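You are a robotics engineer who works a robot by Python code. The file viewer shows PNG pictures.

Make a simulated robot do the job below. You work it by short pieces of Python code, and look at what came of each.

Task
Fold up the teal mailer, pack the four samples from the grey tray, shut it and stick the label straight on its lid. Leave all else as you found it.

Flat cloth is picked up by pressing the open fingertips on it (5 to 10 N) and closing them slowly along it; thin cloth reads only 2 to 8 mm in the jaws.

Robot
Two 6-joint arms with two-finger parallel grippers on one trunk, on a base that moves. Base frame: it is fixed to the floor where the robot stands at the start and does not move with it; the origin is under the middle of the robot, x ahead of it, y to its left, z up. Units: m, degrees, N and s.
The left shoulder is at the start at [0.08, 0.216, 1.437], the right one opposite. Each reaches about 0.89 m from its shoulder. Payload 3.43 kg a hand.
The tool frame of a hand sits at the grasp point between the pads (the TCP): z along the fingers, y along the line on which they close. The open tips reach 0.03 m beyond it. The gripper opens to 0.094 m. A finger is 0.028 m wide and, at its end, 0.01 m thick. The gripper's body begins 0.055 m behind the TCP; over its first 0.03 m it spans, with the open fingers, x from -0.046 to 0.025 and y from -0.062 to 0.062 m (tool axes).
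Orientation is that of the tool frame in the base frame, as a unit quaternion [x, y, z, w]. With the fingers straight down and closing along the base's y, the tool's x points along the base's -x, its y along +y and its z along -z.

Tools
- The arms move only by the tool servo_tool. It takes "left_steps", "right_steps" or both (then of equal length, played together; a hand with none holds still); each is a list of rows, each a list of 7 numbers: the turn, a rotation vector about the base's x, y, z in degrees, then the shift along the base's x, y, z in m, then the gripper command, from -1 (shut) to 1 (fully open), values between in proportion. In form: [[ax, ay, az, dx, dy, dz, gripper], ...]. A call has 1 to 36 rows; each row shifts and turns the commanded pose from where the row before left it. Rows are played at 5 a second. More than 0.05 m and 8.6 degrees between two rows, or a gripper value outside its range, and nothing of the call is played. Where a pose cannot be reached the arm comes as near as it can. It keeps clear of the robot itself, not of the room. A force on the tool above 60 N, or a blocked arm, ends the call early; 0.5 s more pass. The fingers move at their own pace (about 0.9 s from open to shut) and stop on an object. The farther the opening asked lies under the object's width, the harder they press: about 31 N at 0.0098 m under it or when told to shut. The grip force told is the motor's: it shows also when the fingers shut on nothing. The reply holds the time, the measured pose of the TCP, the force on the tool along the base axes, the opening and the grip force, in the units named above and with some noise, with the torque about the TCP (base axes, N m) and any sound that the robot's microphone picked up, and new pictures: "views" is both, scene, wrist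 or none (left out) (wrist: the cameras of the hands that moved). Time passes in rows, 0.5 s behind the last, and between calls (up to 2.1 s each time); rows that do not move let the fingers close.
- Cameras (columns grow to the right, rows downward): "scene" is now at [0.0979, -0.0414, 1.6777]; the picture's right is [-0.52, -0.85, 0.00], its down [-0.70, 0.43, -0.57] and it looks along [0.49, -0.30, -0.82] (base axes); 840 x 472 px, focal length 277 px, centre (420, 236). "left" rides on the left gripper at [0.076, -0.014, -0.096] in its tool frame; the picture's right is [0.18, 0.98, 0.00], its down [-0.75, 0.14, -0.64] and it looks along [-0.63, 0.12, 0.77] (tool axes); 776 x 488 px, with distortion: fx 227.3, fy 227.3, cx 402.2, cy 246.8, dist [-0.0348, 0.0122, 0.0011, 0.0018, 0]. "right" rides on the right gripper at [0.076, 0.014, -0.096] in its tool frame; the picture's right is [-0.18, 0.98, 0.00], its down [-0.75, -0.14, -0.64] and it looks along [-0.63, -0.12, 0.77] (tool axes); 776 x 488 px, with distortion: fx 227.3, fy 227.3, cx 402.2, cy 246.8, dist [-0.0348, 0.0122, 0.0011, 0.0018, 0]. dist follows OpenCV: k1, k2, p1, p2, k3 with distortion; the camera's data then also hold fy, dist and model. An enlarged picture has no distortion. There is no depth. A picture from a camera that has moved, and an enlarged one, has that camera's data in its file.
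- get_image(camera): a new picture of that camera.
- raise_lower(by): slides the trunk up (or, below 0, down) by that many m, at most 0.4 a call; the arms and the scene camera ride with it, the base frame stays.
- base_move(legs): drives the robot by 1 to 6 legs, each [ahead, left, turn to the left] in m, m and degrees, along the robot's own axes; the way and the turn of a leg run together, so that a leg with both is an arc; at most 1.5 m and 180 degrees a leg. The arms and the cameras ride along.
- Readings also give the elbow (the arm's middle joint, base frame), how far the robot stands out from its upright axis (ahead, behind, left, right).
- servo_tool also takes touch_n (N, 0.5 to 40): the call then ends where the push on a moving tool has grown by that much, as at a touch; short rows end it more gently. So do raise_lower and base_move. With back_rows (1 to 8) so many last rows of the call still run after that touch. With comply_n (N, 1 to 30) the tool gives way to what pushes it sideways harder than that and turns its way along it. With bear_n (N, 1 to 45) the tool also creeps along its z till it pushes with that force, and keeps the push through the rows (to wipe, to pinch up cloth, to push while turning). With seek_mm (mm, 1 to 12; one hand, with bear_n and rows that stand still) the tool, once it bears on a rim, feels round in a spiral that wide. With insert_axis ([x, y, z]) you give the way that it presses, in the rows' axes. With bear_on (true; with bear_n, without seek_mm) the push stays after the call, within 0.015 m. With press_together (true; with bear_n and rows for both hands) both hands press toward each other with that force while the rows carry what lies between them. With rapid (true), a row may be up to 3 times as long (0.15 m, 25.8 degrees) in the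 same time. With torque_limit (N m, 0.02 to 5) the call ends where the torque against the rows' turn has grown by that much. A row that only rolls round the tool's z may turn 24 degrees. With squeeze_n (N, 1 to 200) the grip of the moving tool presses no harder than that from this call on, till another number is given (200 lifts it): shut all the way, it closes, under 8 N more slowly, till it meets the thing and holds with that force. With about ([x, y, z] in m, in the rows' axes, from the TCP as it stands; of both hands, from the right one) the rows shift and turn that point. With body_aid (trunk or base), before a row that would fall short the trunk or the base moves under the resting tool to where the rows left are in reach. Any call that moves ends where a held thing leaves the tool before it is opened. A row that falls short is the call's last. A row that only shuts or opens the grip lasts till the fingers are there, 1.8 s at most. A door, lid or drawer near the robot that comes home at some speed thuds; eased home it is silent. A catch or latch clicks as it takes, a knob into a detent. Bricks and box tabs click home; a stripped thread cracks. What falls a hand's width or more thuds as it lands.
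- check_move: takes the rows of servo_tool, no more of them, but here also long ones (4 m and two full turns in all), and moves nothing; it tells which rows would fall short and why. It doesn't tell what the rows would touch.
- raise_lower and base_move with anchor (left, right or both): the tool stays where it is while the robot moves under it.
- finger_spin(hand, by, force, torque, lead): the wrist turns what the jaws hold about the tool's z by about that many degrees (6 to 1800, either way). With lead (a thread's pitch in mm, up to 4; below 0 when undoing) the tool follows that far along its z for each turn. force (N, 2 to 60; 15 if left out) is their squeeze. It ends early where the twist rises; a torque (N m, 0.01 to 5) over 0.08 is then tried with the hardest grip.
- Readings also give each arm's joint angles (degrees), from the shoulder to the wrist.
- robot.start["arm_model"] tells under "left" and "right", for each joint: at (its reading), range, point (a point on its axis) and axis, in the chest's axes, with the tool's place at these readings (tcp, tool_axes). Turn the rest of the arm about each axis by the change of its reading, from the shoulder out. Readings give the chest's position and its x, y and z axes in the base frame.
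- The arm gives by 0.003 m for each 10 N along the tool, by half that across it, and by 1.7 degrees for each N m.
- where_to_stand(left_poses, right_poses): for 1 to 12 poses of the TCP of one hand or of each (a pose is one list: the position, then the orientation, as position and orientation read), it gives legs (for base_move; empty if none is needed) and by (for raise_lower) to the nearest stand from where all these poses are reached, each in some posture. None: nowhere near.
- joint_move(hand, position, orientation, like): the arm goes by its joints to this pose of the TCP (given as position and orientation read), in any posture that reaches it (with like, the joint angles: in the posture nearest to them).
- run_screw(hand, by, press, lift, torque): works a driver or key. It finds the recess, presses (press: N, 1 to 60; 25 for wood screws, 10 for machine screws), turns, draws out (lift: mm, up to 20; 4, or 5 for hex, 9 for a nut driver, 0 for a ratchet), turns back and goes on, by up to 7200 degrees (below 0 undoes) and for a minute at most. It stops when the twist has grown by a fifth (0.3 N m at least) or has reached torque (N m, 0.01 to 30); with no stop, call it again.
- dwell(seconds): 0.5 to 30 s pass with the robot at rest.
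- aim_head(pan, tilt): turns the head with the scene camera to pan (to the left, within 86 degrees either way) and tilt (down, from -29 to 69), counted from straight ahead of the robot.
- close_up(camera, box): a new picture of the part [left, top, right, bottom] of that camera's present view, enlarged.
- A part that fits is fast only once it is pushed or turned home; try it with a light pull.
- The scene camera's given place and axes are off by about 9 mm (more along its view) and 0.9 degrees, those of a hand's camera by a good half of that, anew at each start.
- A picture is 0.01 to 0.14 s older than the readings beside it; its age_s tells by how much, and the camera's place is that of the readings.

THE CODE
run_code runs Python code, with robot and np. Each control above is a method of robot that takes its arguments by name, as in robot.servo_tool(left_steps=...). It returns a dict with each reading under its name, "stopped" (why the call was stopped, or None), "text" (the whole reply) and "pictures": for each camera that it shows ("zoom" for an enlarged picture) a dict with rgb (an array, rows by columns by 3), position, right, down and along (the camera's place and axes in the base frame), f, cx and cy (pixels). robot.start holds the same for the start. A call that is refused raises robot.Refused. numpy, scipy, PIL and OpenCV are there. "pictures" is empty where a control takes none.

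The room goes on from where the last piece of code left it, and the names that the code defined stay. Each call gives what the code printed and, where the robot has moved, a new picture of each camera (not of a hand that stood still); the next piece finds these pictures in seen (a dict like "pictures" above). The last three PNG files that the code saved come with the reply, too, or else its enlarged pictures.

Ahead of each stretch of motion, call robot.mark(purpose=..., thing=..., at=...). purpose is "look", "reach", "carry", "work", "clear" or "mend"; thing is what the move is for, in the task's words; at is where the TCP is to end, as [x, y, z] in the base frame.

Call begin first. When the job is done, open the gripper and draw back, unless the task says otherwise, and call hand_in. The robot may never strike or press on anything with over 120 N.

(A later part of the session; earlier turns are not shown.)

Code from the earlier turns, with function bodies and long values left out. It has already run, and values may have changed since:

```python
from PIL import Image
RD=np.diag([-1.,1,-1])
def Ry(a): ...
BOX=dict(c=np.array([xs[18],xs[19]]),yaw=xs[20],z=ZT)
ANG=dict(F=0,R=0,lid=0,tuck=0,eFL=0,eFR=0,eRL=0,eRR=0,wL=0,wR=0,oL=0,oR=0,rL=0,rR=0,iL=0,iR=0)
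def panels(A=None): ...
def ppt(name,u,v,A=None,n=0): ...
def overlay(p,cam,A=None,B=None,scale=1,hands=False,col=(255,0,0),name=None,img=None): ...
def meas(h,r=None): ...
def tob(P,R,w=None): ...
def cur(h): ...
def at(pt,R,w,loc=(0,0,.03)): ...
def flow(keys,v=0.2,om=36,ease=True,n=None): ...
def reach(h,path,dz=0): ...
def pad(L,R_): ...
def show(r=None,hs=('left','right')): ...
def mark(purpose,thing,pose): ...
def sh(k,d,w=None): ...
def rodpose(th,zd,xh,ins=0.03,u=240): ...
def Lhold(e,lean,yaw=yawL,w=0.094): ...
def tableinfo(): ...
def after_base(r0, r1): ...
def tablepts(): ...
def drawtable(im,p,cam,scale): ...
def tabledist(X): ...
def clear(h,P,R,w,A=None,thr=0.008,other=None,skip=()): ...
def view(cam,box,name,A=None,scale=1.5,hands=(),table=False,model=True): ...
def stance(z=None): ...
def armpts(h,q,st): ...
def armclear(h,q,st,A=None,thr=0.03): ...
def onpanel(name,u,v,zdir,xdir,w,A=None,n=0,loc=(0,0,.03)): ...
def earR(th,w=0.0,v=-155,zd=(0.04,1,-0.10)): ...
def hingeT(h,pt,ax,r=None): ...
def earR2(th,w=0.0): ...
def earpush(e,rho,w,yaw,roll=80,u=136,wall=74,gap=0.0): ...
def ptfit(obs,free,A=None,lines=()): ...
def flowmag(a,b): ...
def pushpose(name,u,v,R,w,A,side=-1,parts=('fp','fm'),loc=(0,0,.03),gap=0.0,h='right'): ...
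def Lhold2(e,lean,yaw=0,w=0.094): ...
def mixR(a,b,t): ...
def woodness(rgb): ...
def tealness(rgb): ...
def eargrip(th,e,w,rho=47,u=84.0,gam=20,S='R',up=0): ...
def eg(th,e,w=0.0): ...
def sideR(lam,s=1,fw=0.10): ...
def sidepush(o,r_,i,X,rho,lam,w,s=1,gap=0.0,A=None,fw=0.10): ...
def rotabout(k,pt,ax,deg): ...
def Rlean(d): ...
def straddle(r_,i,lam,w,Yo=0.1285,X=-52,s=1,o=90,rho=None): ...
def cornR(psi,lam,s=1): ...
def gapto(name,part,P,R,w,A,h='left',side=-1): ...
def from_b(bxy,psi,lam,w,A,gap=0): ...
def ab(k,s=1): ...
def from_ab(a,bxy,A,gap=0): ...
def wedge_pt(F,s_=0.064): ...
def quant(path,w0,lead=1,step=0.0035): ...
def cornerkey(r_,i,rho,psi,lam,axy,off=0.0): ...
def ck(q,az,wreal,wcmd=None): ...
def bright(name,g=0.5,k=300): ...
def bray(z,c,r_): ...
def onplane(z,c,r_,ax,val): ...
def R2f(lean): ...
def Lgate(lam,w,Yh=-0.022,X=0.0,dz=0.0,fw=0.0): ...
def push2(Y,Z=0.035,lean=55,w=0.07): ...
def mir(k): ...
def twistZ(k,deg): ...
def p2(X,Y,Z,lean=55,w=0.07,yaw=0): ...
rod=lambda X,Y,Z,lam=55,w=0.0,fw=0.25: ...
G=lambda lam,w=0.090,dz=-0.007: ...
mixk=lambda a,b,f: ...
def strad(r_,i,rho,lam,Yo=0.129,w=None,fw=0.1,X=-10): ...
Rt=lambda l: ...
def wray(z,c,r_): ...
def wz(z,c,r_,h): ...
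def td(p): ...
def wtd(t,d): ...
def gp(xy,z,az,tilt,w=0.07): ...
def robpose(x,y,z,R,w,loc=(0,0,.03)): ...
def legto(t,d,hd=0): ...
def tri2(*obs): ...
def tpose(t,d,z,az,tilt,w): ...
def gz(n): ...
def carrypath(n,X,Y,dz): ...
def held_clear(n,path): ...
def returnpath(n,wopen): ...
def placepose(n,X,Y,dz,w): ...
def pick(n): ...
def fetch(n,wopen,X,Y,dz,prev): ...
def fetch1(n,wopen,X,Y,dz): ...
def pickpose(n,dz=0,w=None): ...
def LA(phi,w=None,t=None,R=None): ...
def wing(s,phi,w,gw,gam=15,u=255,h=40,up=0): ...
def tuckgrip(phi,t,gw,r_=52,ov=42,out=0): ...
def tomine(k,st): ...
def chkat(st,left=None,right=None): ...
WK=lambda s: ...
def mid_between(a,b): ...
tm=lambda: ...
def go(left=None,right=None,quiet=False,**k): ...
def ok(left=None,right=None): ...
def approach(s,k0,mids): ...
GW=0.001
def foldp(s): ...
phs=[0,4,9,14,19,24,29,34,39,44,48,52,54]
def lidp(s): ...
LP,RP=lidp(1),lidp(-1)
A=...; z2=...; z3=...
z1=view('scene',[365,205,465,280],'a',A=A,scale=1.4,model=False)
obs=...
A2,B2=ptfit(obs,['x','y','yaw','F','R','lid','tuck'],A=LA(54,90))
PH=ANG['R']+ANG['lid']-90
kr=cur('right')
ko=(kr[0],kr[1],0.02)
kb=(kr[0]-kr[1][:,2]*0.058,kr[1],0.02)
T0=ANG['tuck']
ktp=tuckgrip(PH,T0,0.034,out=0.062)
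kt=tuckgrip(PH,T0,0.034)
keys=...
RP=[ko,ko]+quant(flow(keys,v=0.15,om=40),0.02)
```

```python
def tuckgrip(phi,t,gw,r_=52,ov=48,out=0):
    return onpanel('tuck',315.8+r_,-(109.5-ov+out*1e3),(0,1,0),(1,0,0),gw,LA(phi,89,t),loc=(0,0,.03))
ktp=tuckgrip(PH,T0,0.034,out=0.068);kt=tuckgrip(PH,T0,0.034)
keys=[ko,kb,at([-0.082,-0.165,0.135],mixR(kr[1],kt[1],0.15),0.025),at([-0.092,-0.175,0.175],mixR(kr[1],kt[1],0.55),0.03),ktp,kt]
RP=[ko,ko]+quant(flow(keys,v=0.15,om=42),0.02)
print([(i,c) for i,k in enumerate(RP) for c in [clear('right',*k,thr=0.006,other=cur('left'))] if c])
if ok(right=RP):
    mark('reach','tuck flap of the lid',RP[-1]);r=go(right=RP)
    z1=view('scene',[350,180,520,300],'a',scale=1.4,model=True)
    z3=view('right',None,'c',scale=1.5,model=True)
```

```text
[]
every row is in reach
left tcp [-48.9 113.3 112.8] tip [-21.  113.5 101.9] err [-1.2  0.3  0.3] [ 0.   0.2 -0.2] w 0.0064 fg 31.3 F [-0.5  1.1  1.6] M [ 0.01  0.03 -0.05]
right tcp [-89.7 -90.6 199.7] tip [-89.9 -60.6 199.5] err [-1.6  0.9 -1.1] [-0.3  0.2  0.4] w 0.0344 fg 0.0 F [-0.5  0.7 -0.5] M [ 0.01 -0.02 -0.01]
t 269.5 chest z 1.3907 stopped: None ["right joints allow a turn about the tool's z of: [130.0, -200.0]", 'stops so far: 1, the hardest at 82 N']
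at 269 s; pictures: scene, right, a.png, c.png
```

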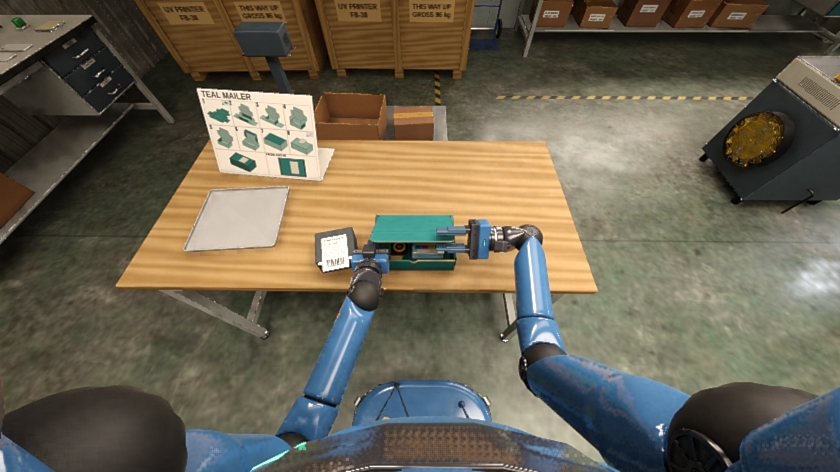

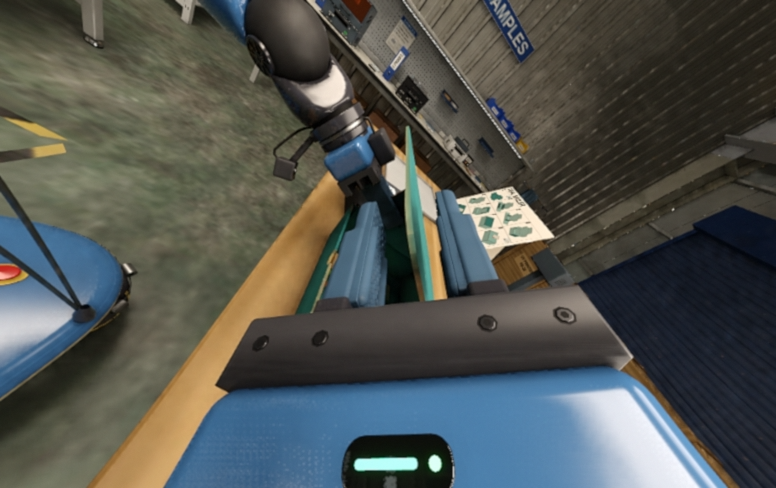

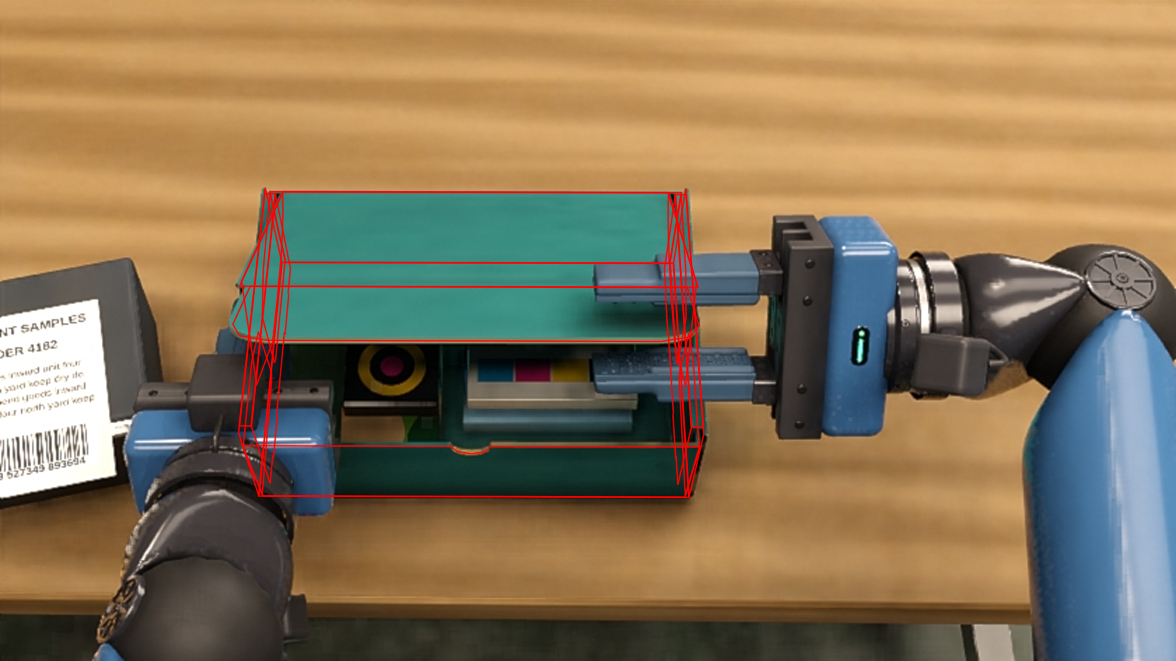

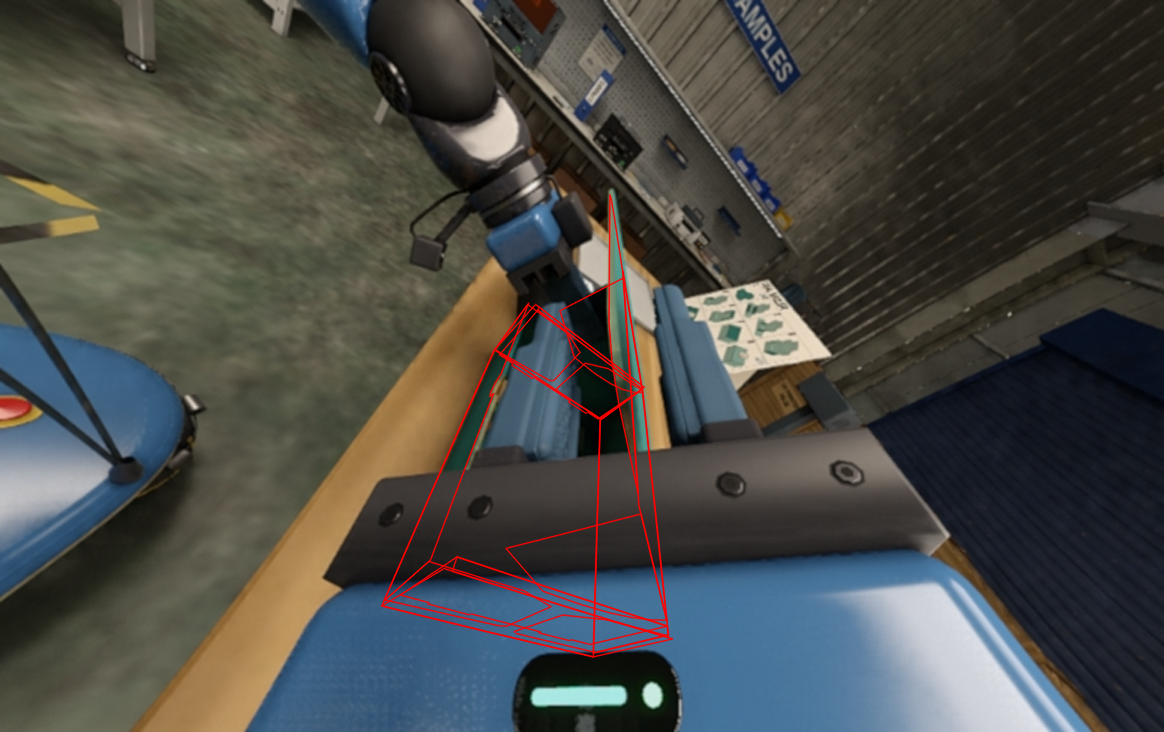

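```python
RT=Ry(-20)@RD
def top(phi,rad=100,Y=30,gap=0.0,R=None):
    return pushpose('lid',158.6+rad,Y,RT,0.0,LA(phi,89,90,R),side=-1,loc=(0.014,0,.03),gap=gap,h='left')
kl=cur('left');ko=(kl[0],kl[1],0.02);kb=(kl[0]-kl[1][:,2]*0.058,kl[1],0.02)
kt_=top(PH,gap=0.001)
keys=[ko,kb,at([-0.082,0.185,0.140],mixR(kl[1],RT,0.1),0.015),at([-0.045,0.185,0.185],mixR(kl[1],RT,0.6),0.0),at([0.010,0.10,0.185],RT,0.0),sh(kt_,[0.006,0,0.018]),kt_]
LP=[kl]*2+[ko,ko]+quant(flow(keys,v=0.15,om=38),0.02)
ts=[3,9,16,24,32,40,48,56,64,72,79,84,86]
RP=[tuckgrip(PH,T0,0.0)]*10+[tuckgrip(PH,t,0.0) for t in ts]
LP,RP=pad(LP,RP);tt=[0]*10+ts+[86]*20
for i,(a,b) in enumerate(zip(LP,RP)):
    A=LA(PH,89,tt[i]);print(i,tt[i],np.round((a[0]+a[1][:,2]*.03)*1e3),clear('left',*a,A=A,thr=0.012,other=b),clear('right',*b,A=A,thr=0.008,skip=('tuck',)))
ok(LP,RP)
```

```text
0 0 [-20. 113. 102.] {'fp-wL': -1.2, 'fp-oL': 8.2, 'fp-rL': 7.0, 'fp-iL': 8.3, 'fm-wL': 1.2, 'fm-rL': 9.6, 'fm-iL': 9.8} {}
1 0 [-20. 113. 102.] {'fp-wL': -1.2, 'fp-oL': 8.2, 'fp-rL': 7.0, 'fp-iL': 8.3, 'fm-wL': 1.2, 'fm-rL': 9.6, 'fm-iL': 9.8} {}
2 0 [-20. 113. 102.] {'fp-wL': 5.5, 'fp-oL': 8.2, 'fp-rL': 7.0, 'fp-iL': 8.7, 'fm-wL': 10.7} {}
3 0 [-20. 113. 102.] {'fp-wL': 5.5, 'fp-oL': 8.2, 'fp-rL': 7.0, 'fp-iL': 8.7, 'fm-wL': 10.7} {}
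4 0 [-35. 113. 106.] {'fp-wL': 5.4, 'fp-rL': 11.8, 'fm-wL': 11.0} {}
5 0 [-64. 113. 116.] {'fp-wL': 9.4} {}
6 0 [-75. 115. 125.] {} {}
7 0 [-79. 146. 130.] {} {}
8 0 [-82. 179. 136.] {} {}
9 0 [-81. 185. 145.] {} {}
10 3 [-73. 185. 161.] {} {}
11 9 [-59. 185. 177.] {} {}
12 16 [-46. 185. 185.] {} {}
13 24 [-31. 177. 186.] {} {}
14 32 [-14. 154. 186.] {} {}
15 40 [  2. 126. 186.] {} {}
16 48 [ 10. 100. 185.] {} {}
17 56 [ 16.  69. 181.] {} {}
18 64 [ 20.  39. 171.] {} {}
19 72 [ 19.  30. 156.] {} {}
20 79 [ 15.  30. 143.] {'fp-lid': 1.0, 'fm-lid': 1.0} {}
21 84 [ 15.  30. 143.] {'fp-lid': 1.0, 'fm-lid': 1.0} {}
22 86 [ 15.  30. 143.] {'fp-lid': 1.0, 'fm-lid': 1.0} {'fm-wR': 7.2}
every row is in reach
at 269 s; pictures: scene
```

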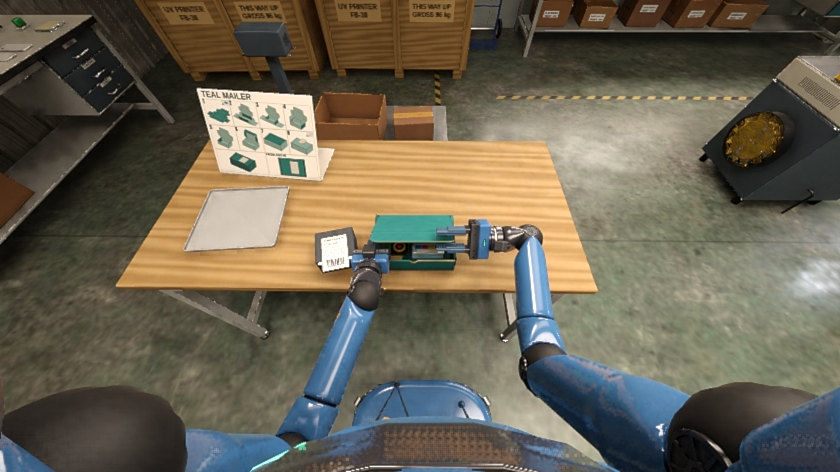

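```python
ts=[3,9,16,24,32,40,48,56,64,72,80,86,89]
LP=[kl]*3+[ko,ko]+quant(flow(keys,v=0.15,om=38),0.02)
RP=[tuckgrip(PH,T0,0.0)]*11+[tuckgrip(PH,t,0.0) for t in ts]
LP,RP=pad(LP,RP)
mark('work','tuck flap of the lid',RP[-1]);r=go(LP,RP)
A=LA(PH,89,89)
z1=view('scene',[350,180,520,300],'a',A=A,scale=1.4,model=True)
z2=view('left',None,'b',A=A,scale=1.5,model=True)
z3=view('right',None,'c',A=A,scale=1.5,model=True)
```

```text
left tcp [  1.6  28.7 170.9] tip [ 11.9  28.7 142.7] err [-2.7 -1.3 -0.3] [-0.1 -0.   0.3] w 0.0 fg 21.2 F [-0.7 -0.1 -0.4] M [-0.05  0.01  0.02]
right tcp [-78.4 -93.1 128.2] tip [-78.2 -63.1 128. ] err [-0.9 -1.6 -0.1] [-0.3  0.4 -0.4] w 0.0064 fg 31.1 F [-0.5 -0.2  0.1] M [0.07 0.19 0.06]
t 275.9 chest z 1.3907 stopped: None ["left joints allow a turn about the tool's z of: [190.0, -150.0]", "right joints allow a turn about the tool's z of: [240.0, -100.0]", 'stops so far: 1, the hardest at 82 N']
at 276 s; pictures: scene, right, left, a.png, b.png, c.png
```

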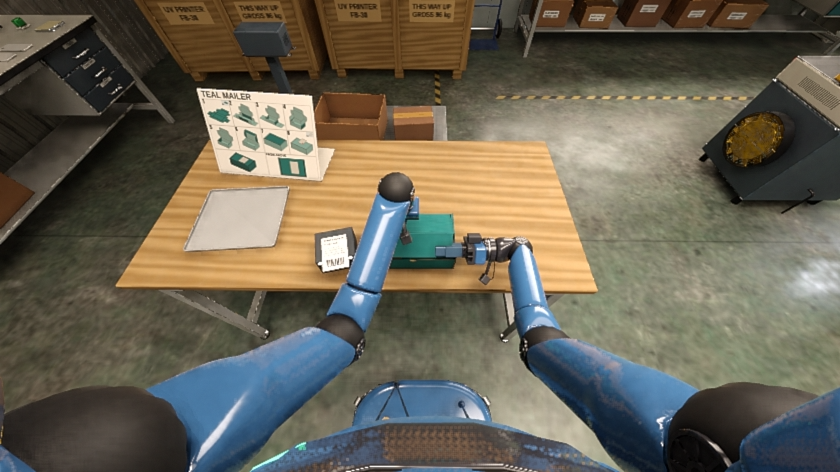

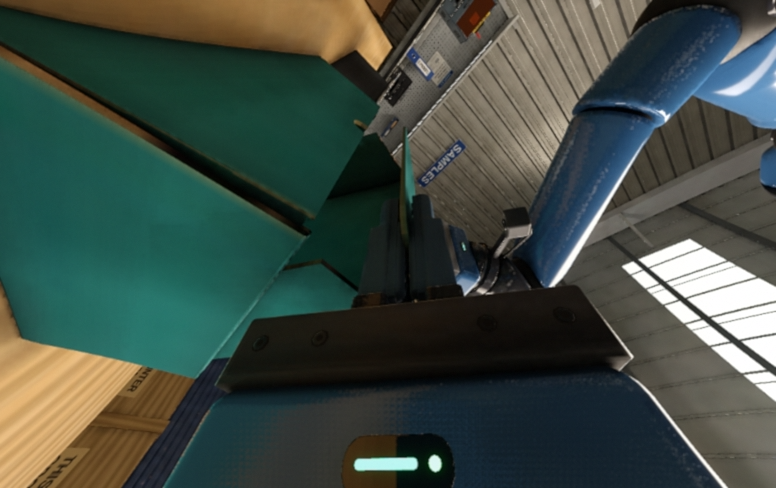

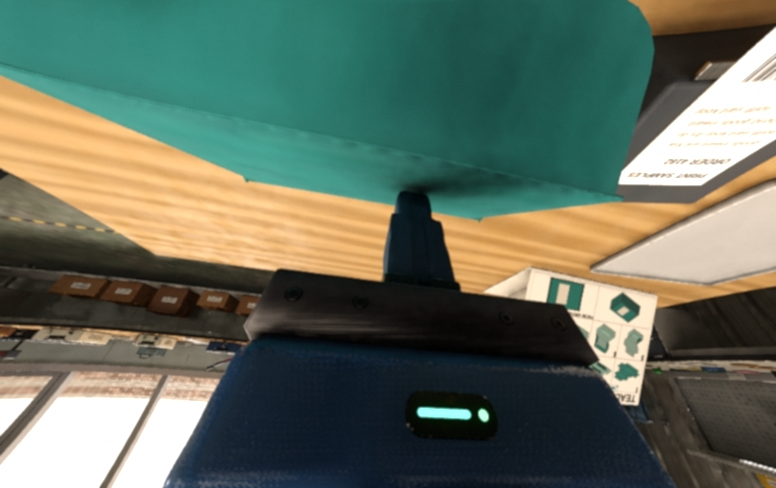

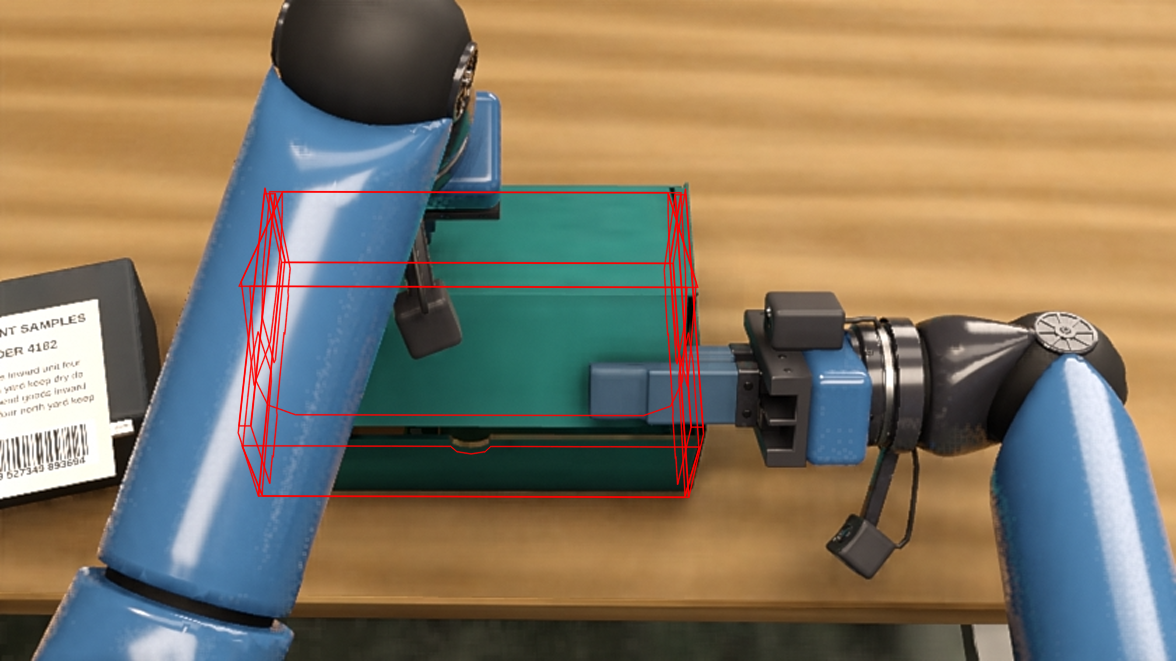

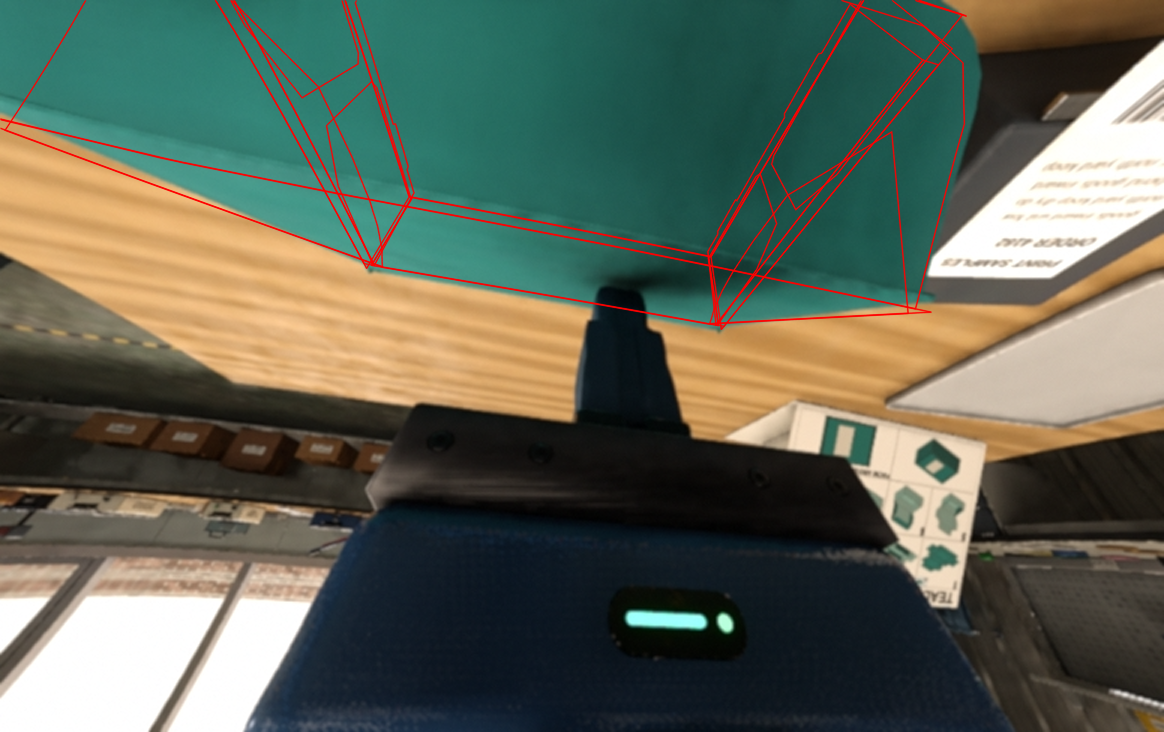

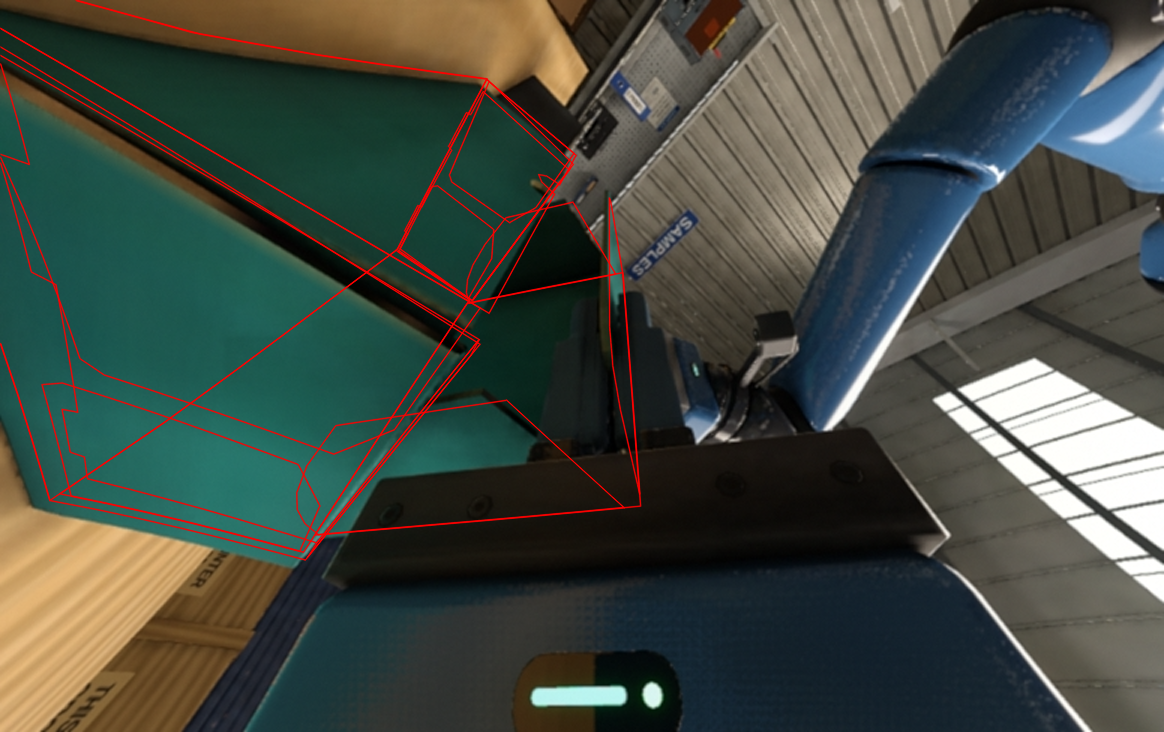

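```python
obs=[(z1,687,185,'oR',82,-204.3),(z1,697,295,'lid',315.8,-114.9),(z1,472,426,'tuck',386.5,0),(z1,452,441,'F',-159.1,10.8),(z1,490,441,'F',-159.1,-10.8),(z1,474,490,'base',-83.2,0,-0.0012),
(z2,932,297,'lid',315.8,114.9),(z2,371,271,'oR',82,-204.3),(z2,720,330,'oL',82,204.3),(z3,464,351,'F',-159.1,-122.8),(z3,35,507,'oR',82,-125.2),(z3,483,390,'wR',286,-183),(z3,573,203,'wL',286,183)]
A2,B2=ptfit(obs,['x','y','yaw','F','R','lid','tuck'],A=A)
print(A2['R']+A2['lid']-90)
ANG.update(A2);BOX.update(B2);RW=ANG['R'];PH=ANG['R']+ANG['lid']-90
P,R,w=tob(*meas('right'));_,Rp,t=panels()['tuck'];print('finger on tuck',((P+R[:,2]*.03-t)@Rp*1e3).round(1),np.degrees(np.arctan2(-R[0,0],R[2,0])))
print(gapto('lid','fp',*tob(*meas('left')),ANG))
```

```text
{'x': 2.8, 'y': -1.9, 'yaw': 0.4, 'F': 86.3, 'R': 92.8, 'lid': 52.8, 'tuck': 82.2} res [1.6 1.6 0.3 1.8 2.4 2.4 0.2 1.9 0.9 4.5 2.3 3.5 4.6]
55.578338636283036
finger on tuck [364.8 -61.8   4.6] 142.74806035040788
0.001770565515366387
at 276 s; pictures: none, as the robot has not moved
```

```python
ANG['R']=RW=90.5;ANG['lid']=56.0+90-RW;PH=56.0
print(gapto('lid','fp',*tob(*meas('left')),LA(PH)))
kr=cur('right');cr=ppt('tuck',315.8,0,LA(PH))
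rb=lambda d:rotabout(kr,cr,[0,1,0],d)
back=[rb(d) for d in (4,12,20,28,35,40)]
k47=back[-1];xd=k47[1][:,0];nd=np.array([xd[2],0,-xd[0]]);nd*=np.sign(nd[2]);print(xd,nd)
RR=k47[1]
loop=[sh(k47,[0,0,0],0.020),sh(k47,[0,0,0],0.020),sh(k47,xd*0.016,0.020),sh(k47,xd*0.040+nd*0.001,0.020),sh(k47,xd*0.047+nd*0.016,0.0),sh(k47,xd*0.038+nd*0.030,0.0),sh(k47,xd*0.022+nd*0.031,0.0)]
def rodpush(phi,t,r_=48,gap=0.0):
    s_=np.sign(RR[:,1]@nd)
    return pushpose('tuck',315.8+r_,-0.0615e3,RR,0.0,LA(phi,89,t),side=-1,loc=(-0.014,-s_*0.015,.03),gap=gap,h='right')
seq=[(56,46),(56,54),(56.3,63),(56.8,72),(57.5,81),(58.2,90),(59,98),(59.6,104),(60,107)]
RP=back+loop+[rodpush(p,t) for p,t in seq]
ofs=np.array([0.0027,0.001,0])
LP=[sh(top(56,gap=0.0003),ofs),sh(top(56,gap=-0.001),ofs)]+[sh(top(56,gap=-0.001),ofs)]*(len(back+loop)-2)+[sh(top(p,gap=-0.001),ofs) for p,t in seq]
for i,(a,b) in enumerate(zip(LP,RP)):
    A=LA(56,89,45) if i<13 else LA(seq[i-13][0],89,seq[i-13][1])
    print(i,np.round((b[0]+b[1][:,2]*.03)*1e3),clear('right',*b,A=A,thr=0.008,other=a) if i>4 else '')
k=rodpush(70,107);print(np.round((k[0]+k[1][:,2]*.03)*1e3),clear('right',*k,A=LA(70,89,107),thr=0.012),ppt('tuck',386.5,0,LA(70,89,107)),ppt('tuck',386.5,0,LA(60,89,107)))
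ok(LP,RP)
```

```text
0.0007627909161722608
[-0.9739  0.004  -0.227 ] [-0.227   0.      0.9739]
0 [-84. -60. 131.] 
1 [-88. -60. 136.] 
2 [-92. -60. 142.] 
3 [-95. -60. 148.] 
4 [-97. -60. 153.] 
5 [-98. -60. 158.] {'fp-tuck': -0.3, 'fm-tuck': -0.8}
6 [-98. -60. 158.] {'fm-tuck': 6.6}
7 [-98. -60. 158.] {'fm-tuck': 6.6}
8 [-113.  -60.  154.] {'fm-tuck': 7.2}
9 [-137.  -60.  150.] {}
10 [-147.  -60.  163.] {}
11 [-141.  -60.  178.] {}
12 [-126.  -60.  183.] {}
13 [-113.  -61.  169.] {'fm-tuck': 0.0}
14 [-111.  -61.  162.] {'fm-tuck': -0.0}
15 [-109.  -61.  154.] {'fm-tuck': 0.0}
16 [-105.  -61.  146.] {'fm-tuck': 0.0}
17 [-101.  -61.  138.] {'fm-tuck': 0.0}
18 [-95. -61. 132.] {'fm-tuck': 0.0}
19 [-90. -61. 126.] {'fm-tuck': 0.0}
20 [-86. -61. 123.] {'fp-tuck': 7.2, 'fm-tuck': -0.0}
21 [-84. -61. 121.] {'fp-tuck': 6.5, 'fm-tuck': -0.0}
[-87. -61.  95.] {'fp-tuck': 4.0, 'fm-F': 1.7, 'fm-tuck': 0.0, 'fm-eFR': 4.0, 'fm-wR': 9.2, 'fm-oR': 1.3, 'fm-rR': 0.8, 'fm-iR': 2.0} [-0.0701  0.      0.061 ] [-0.0707  0.      0.0875]
every row is in reach
at 276 s; pictures: scene
```

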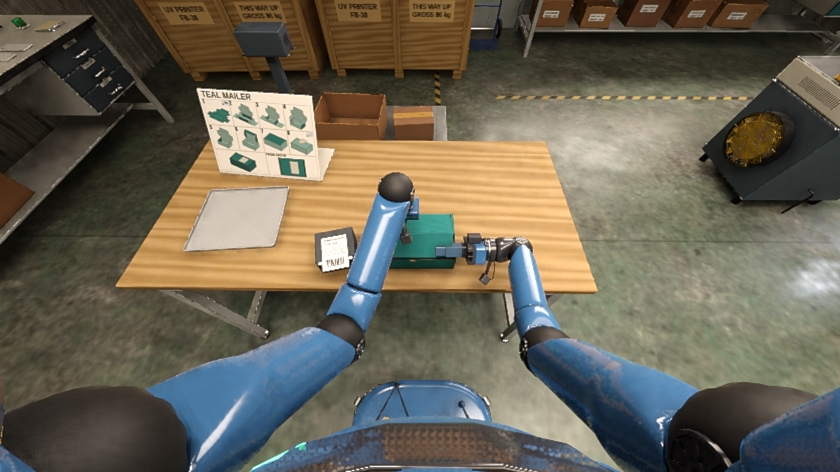

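```python
mark('work','tuck flap of the lid',RP[-1]);r=go(LP,RP)
A=LA(60,89,107)
z1=view('scene',[370,200,490,290],'a',A=A,scale=1.4,model=True)
z3=view('right',None,'c',A=A,scale=1.5,model=True)
```

```text
left tcp [  0.4  31.9 160.9] tip [ 10.7  31.9 132.7] err [ 0.   0.9 -0. ] [-0.1 -0.  -0.1] w 0.0 fg 20.9 F [ 0.3 -0.5 -0.6] M [ 0.02 -0.02 -0.01]
right tcp [-85.7 -92.4 120. ] tip [-85.5 -62.4 119.7] err [-1.8 -1.  -1.4] [-0.3  0.3 -0.1] w 0.0 fg 21.2 F [-1.8  0.4  2. ] M [ 0.01 -0.02 -0.02]
t 281.0 chest z 1.3907 stopped: None ["left joints allow a turn about the tool's z of: [190.0, -150.0]", "right joints allow a turn about the tool's z of: [200.0, -140.0]", 'stops so far: 1, the hardest at 82 N']
at 281 s; pictures: scene, right, left, a.png, c.png
```

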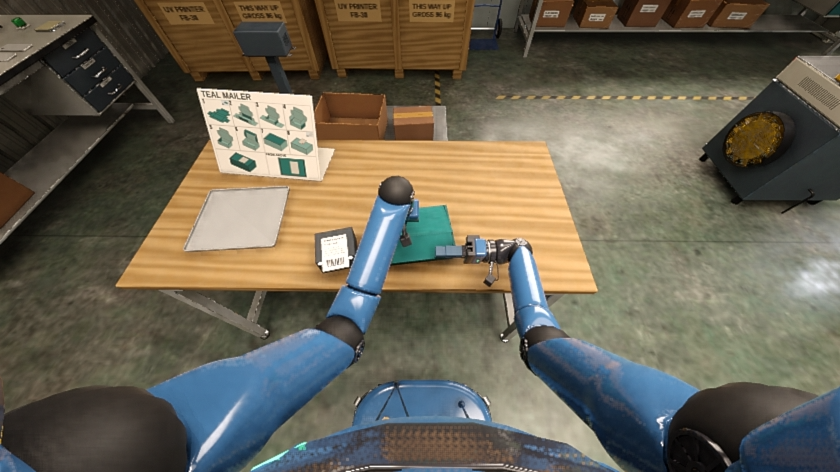

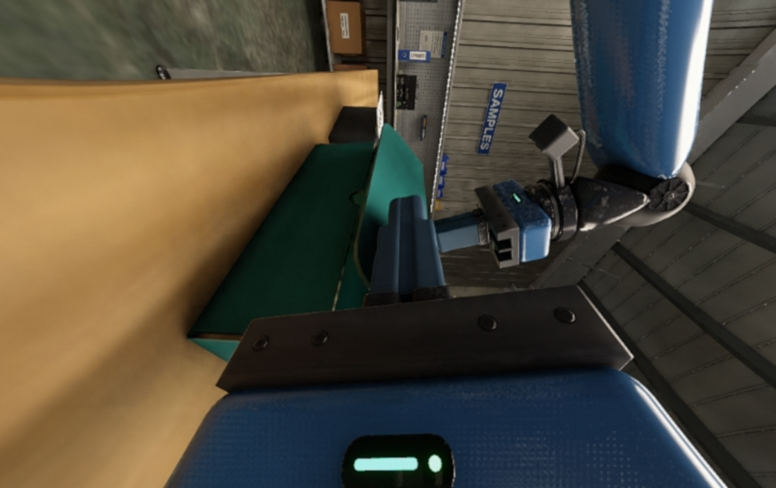

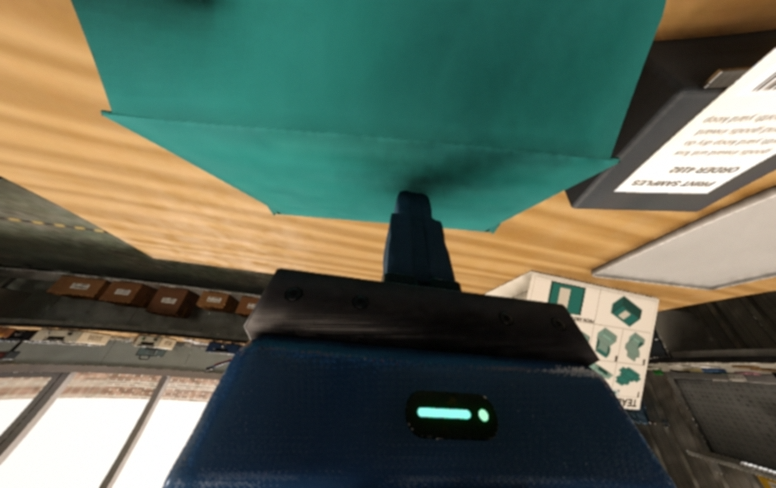

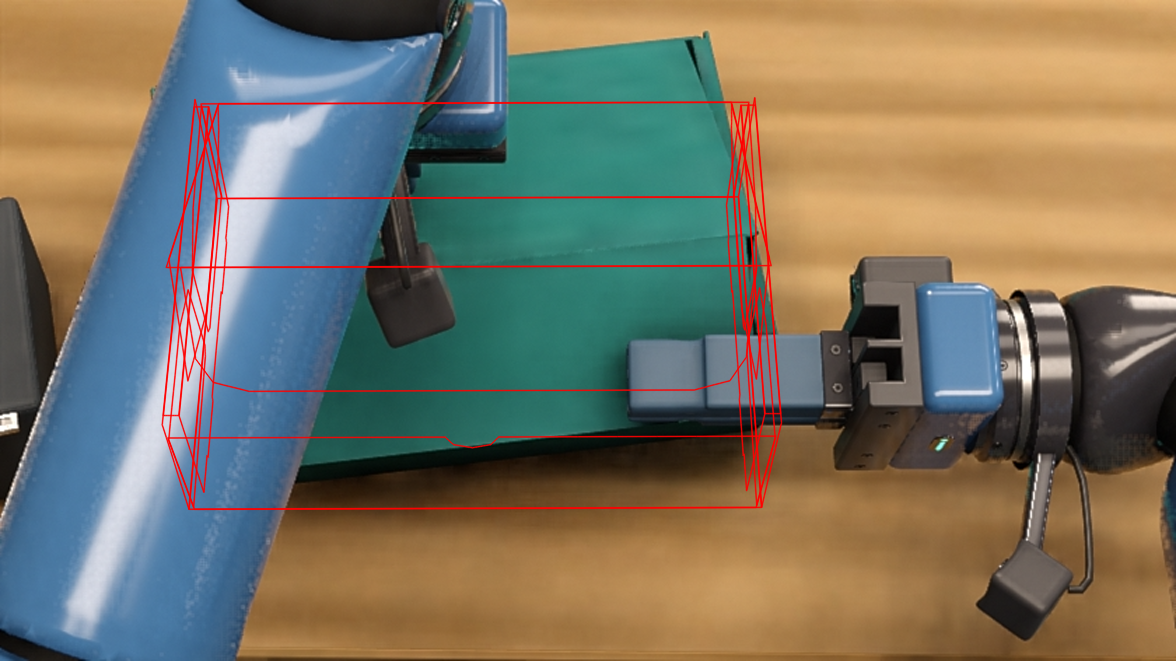

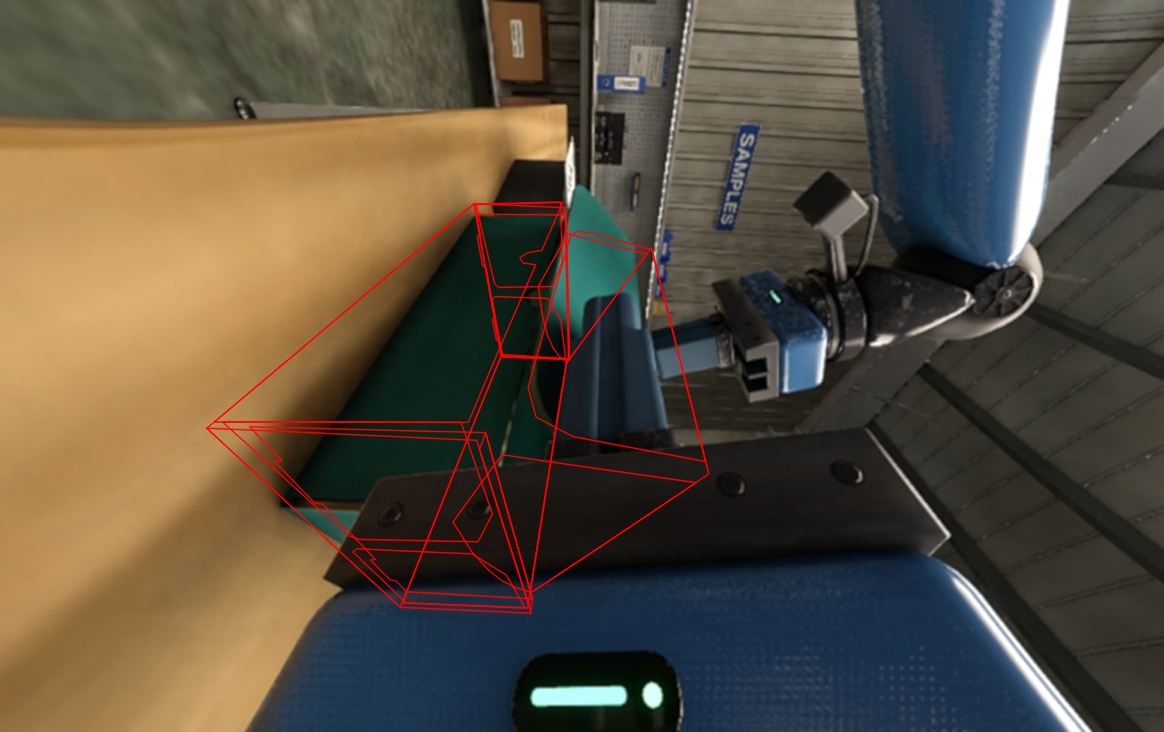

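```python
z2=view('left',None,'b',A=A,scale=1.5,model=False)
z4=view('right',[170,90,450,370],'c',A=A,scale=1.5,model=False);bright('c',0.7,290)
z1=view('scene',[370,195,490,285],'a',A=A,scale=1.4,model=False)
```

```text
at 281 s; pictures: b.png, c.png, a.png
```

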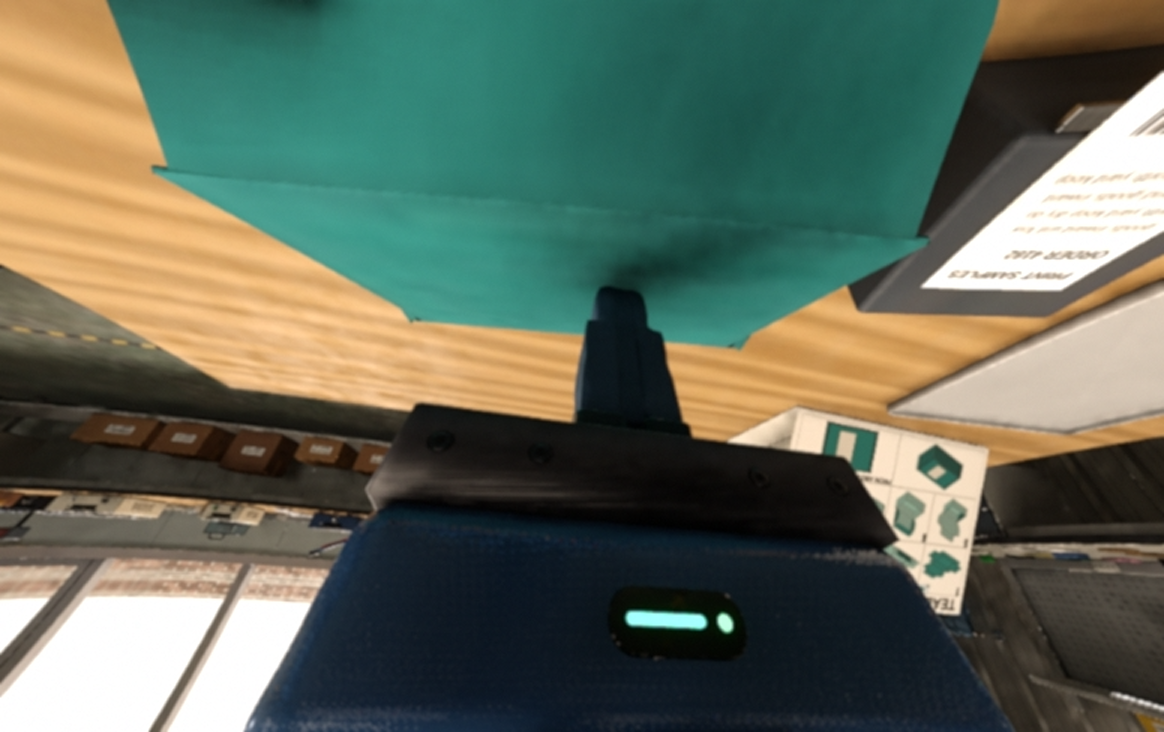

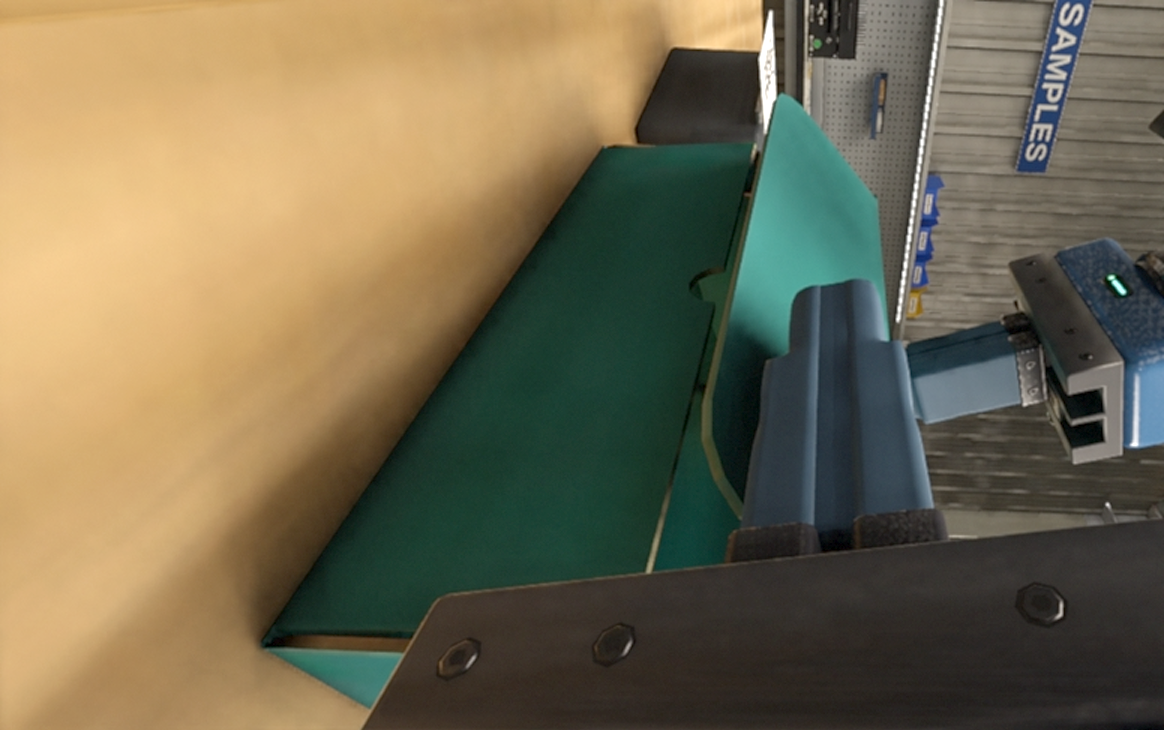

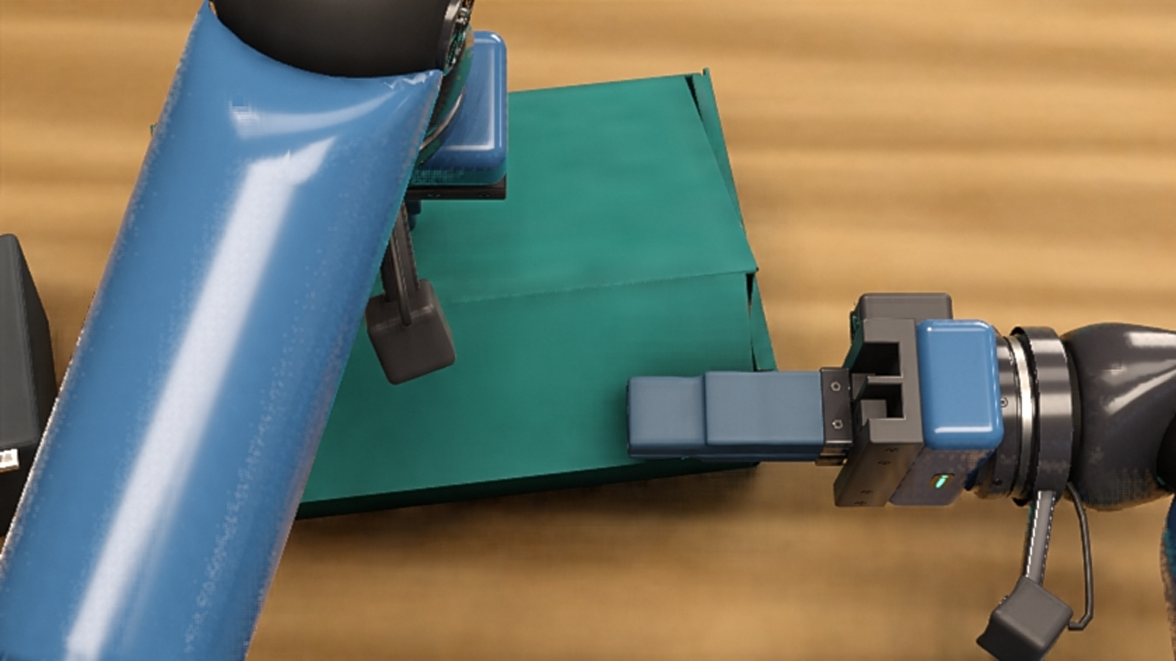

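```python
import inspect
show()
print(RR,RT,RD)
```

```text
left tcp [  0.4  31.9 160.9] tip [ 10.7  31.9 132.7] err [ 0.   0.9 -0. ] [-0.1 -0.  -0.1] w 0.0 fg 20.9 F [ 0.3 -0.5 -0.6] M [ 0.02 -0.02 -0.01]
right tcp [-85.7 -92.4 120. ] tip [-85.5 -62.4 119.7] err [-1.8 -1.  -1.4] [-0.3  0.3 -0.1] w 0.0 fg 21.2 F [-1.8  0.4  2. ] M [ 0.01 -0.02 -0.02]
t 281.0 chest z 1.3907 stopped: None ["left joints allow a turn about the tool's z of: [190.0, -150.0]", "right joints allow a turn about the tool's z of: [200.0, -140.0]", 'stops so far: 1, the hardest at 82 N']
[[-0.9739 -0.227   0.0052]
 [ 0.004   0.0054  1.    ]
 [-0.227   0.9739 -0.0043]] [[-0.9397  0.      0.342 ]
 [ 0.      1.      0.    ]
 [-0.342   0.     -0.9397]] [[-1.  0.  0.]
 [ 0.  1.  0.]
 [ 0.  0. -1.]]
at 281 s; pictures: none, as the robot has not moved
```

```python
obs=[(z1,707,69,'oR',82,-204.3),(z1,152,127,'oL',82,204.3),(z1,757,270,'lid',315.8,-114.9),(z1,757,466,'oR',-82,-125.2),
(z2,154,170,'lid',315.8,-114.9),(z2,927,241,'lid',315.8,114.9),(z2,411,320,'oR',82,-204.3),(z2,741,348,'oL',82,204.3),
(z4,264,643,'oR',-82,-125.2),(z4,603,147,'oL',-82,125.2)]
A2,B2=ptfit(obs,['x','y','yaw','R','lid'],A=LA(64,89,70))
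print(B2)
for z,n in ((z1,'a'),(z2,'b'),(z4,'c')):
    im=overlay(z,z['cam'],A=A2,B=B2,scale=z['scale']);Image.fromarray(im).save(n+'.png')
```

```text
{'x': 23.6, 'y': 0.4, 'yaw': 7.3, 'R': 92.3, 'lid': 64.9} res [0.8 1.6 0.7 0.4 0.4 0.2 2.8 2.5 1.8 3.2]
{'c': array([ 0.66  , -0.1925]), 'yaw': np.float64(-12.86175202083195), 'z': 0.8005}
at 281 s; pictures: a.png, b.png, c.png
```

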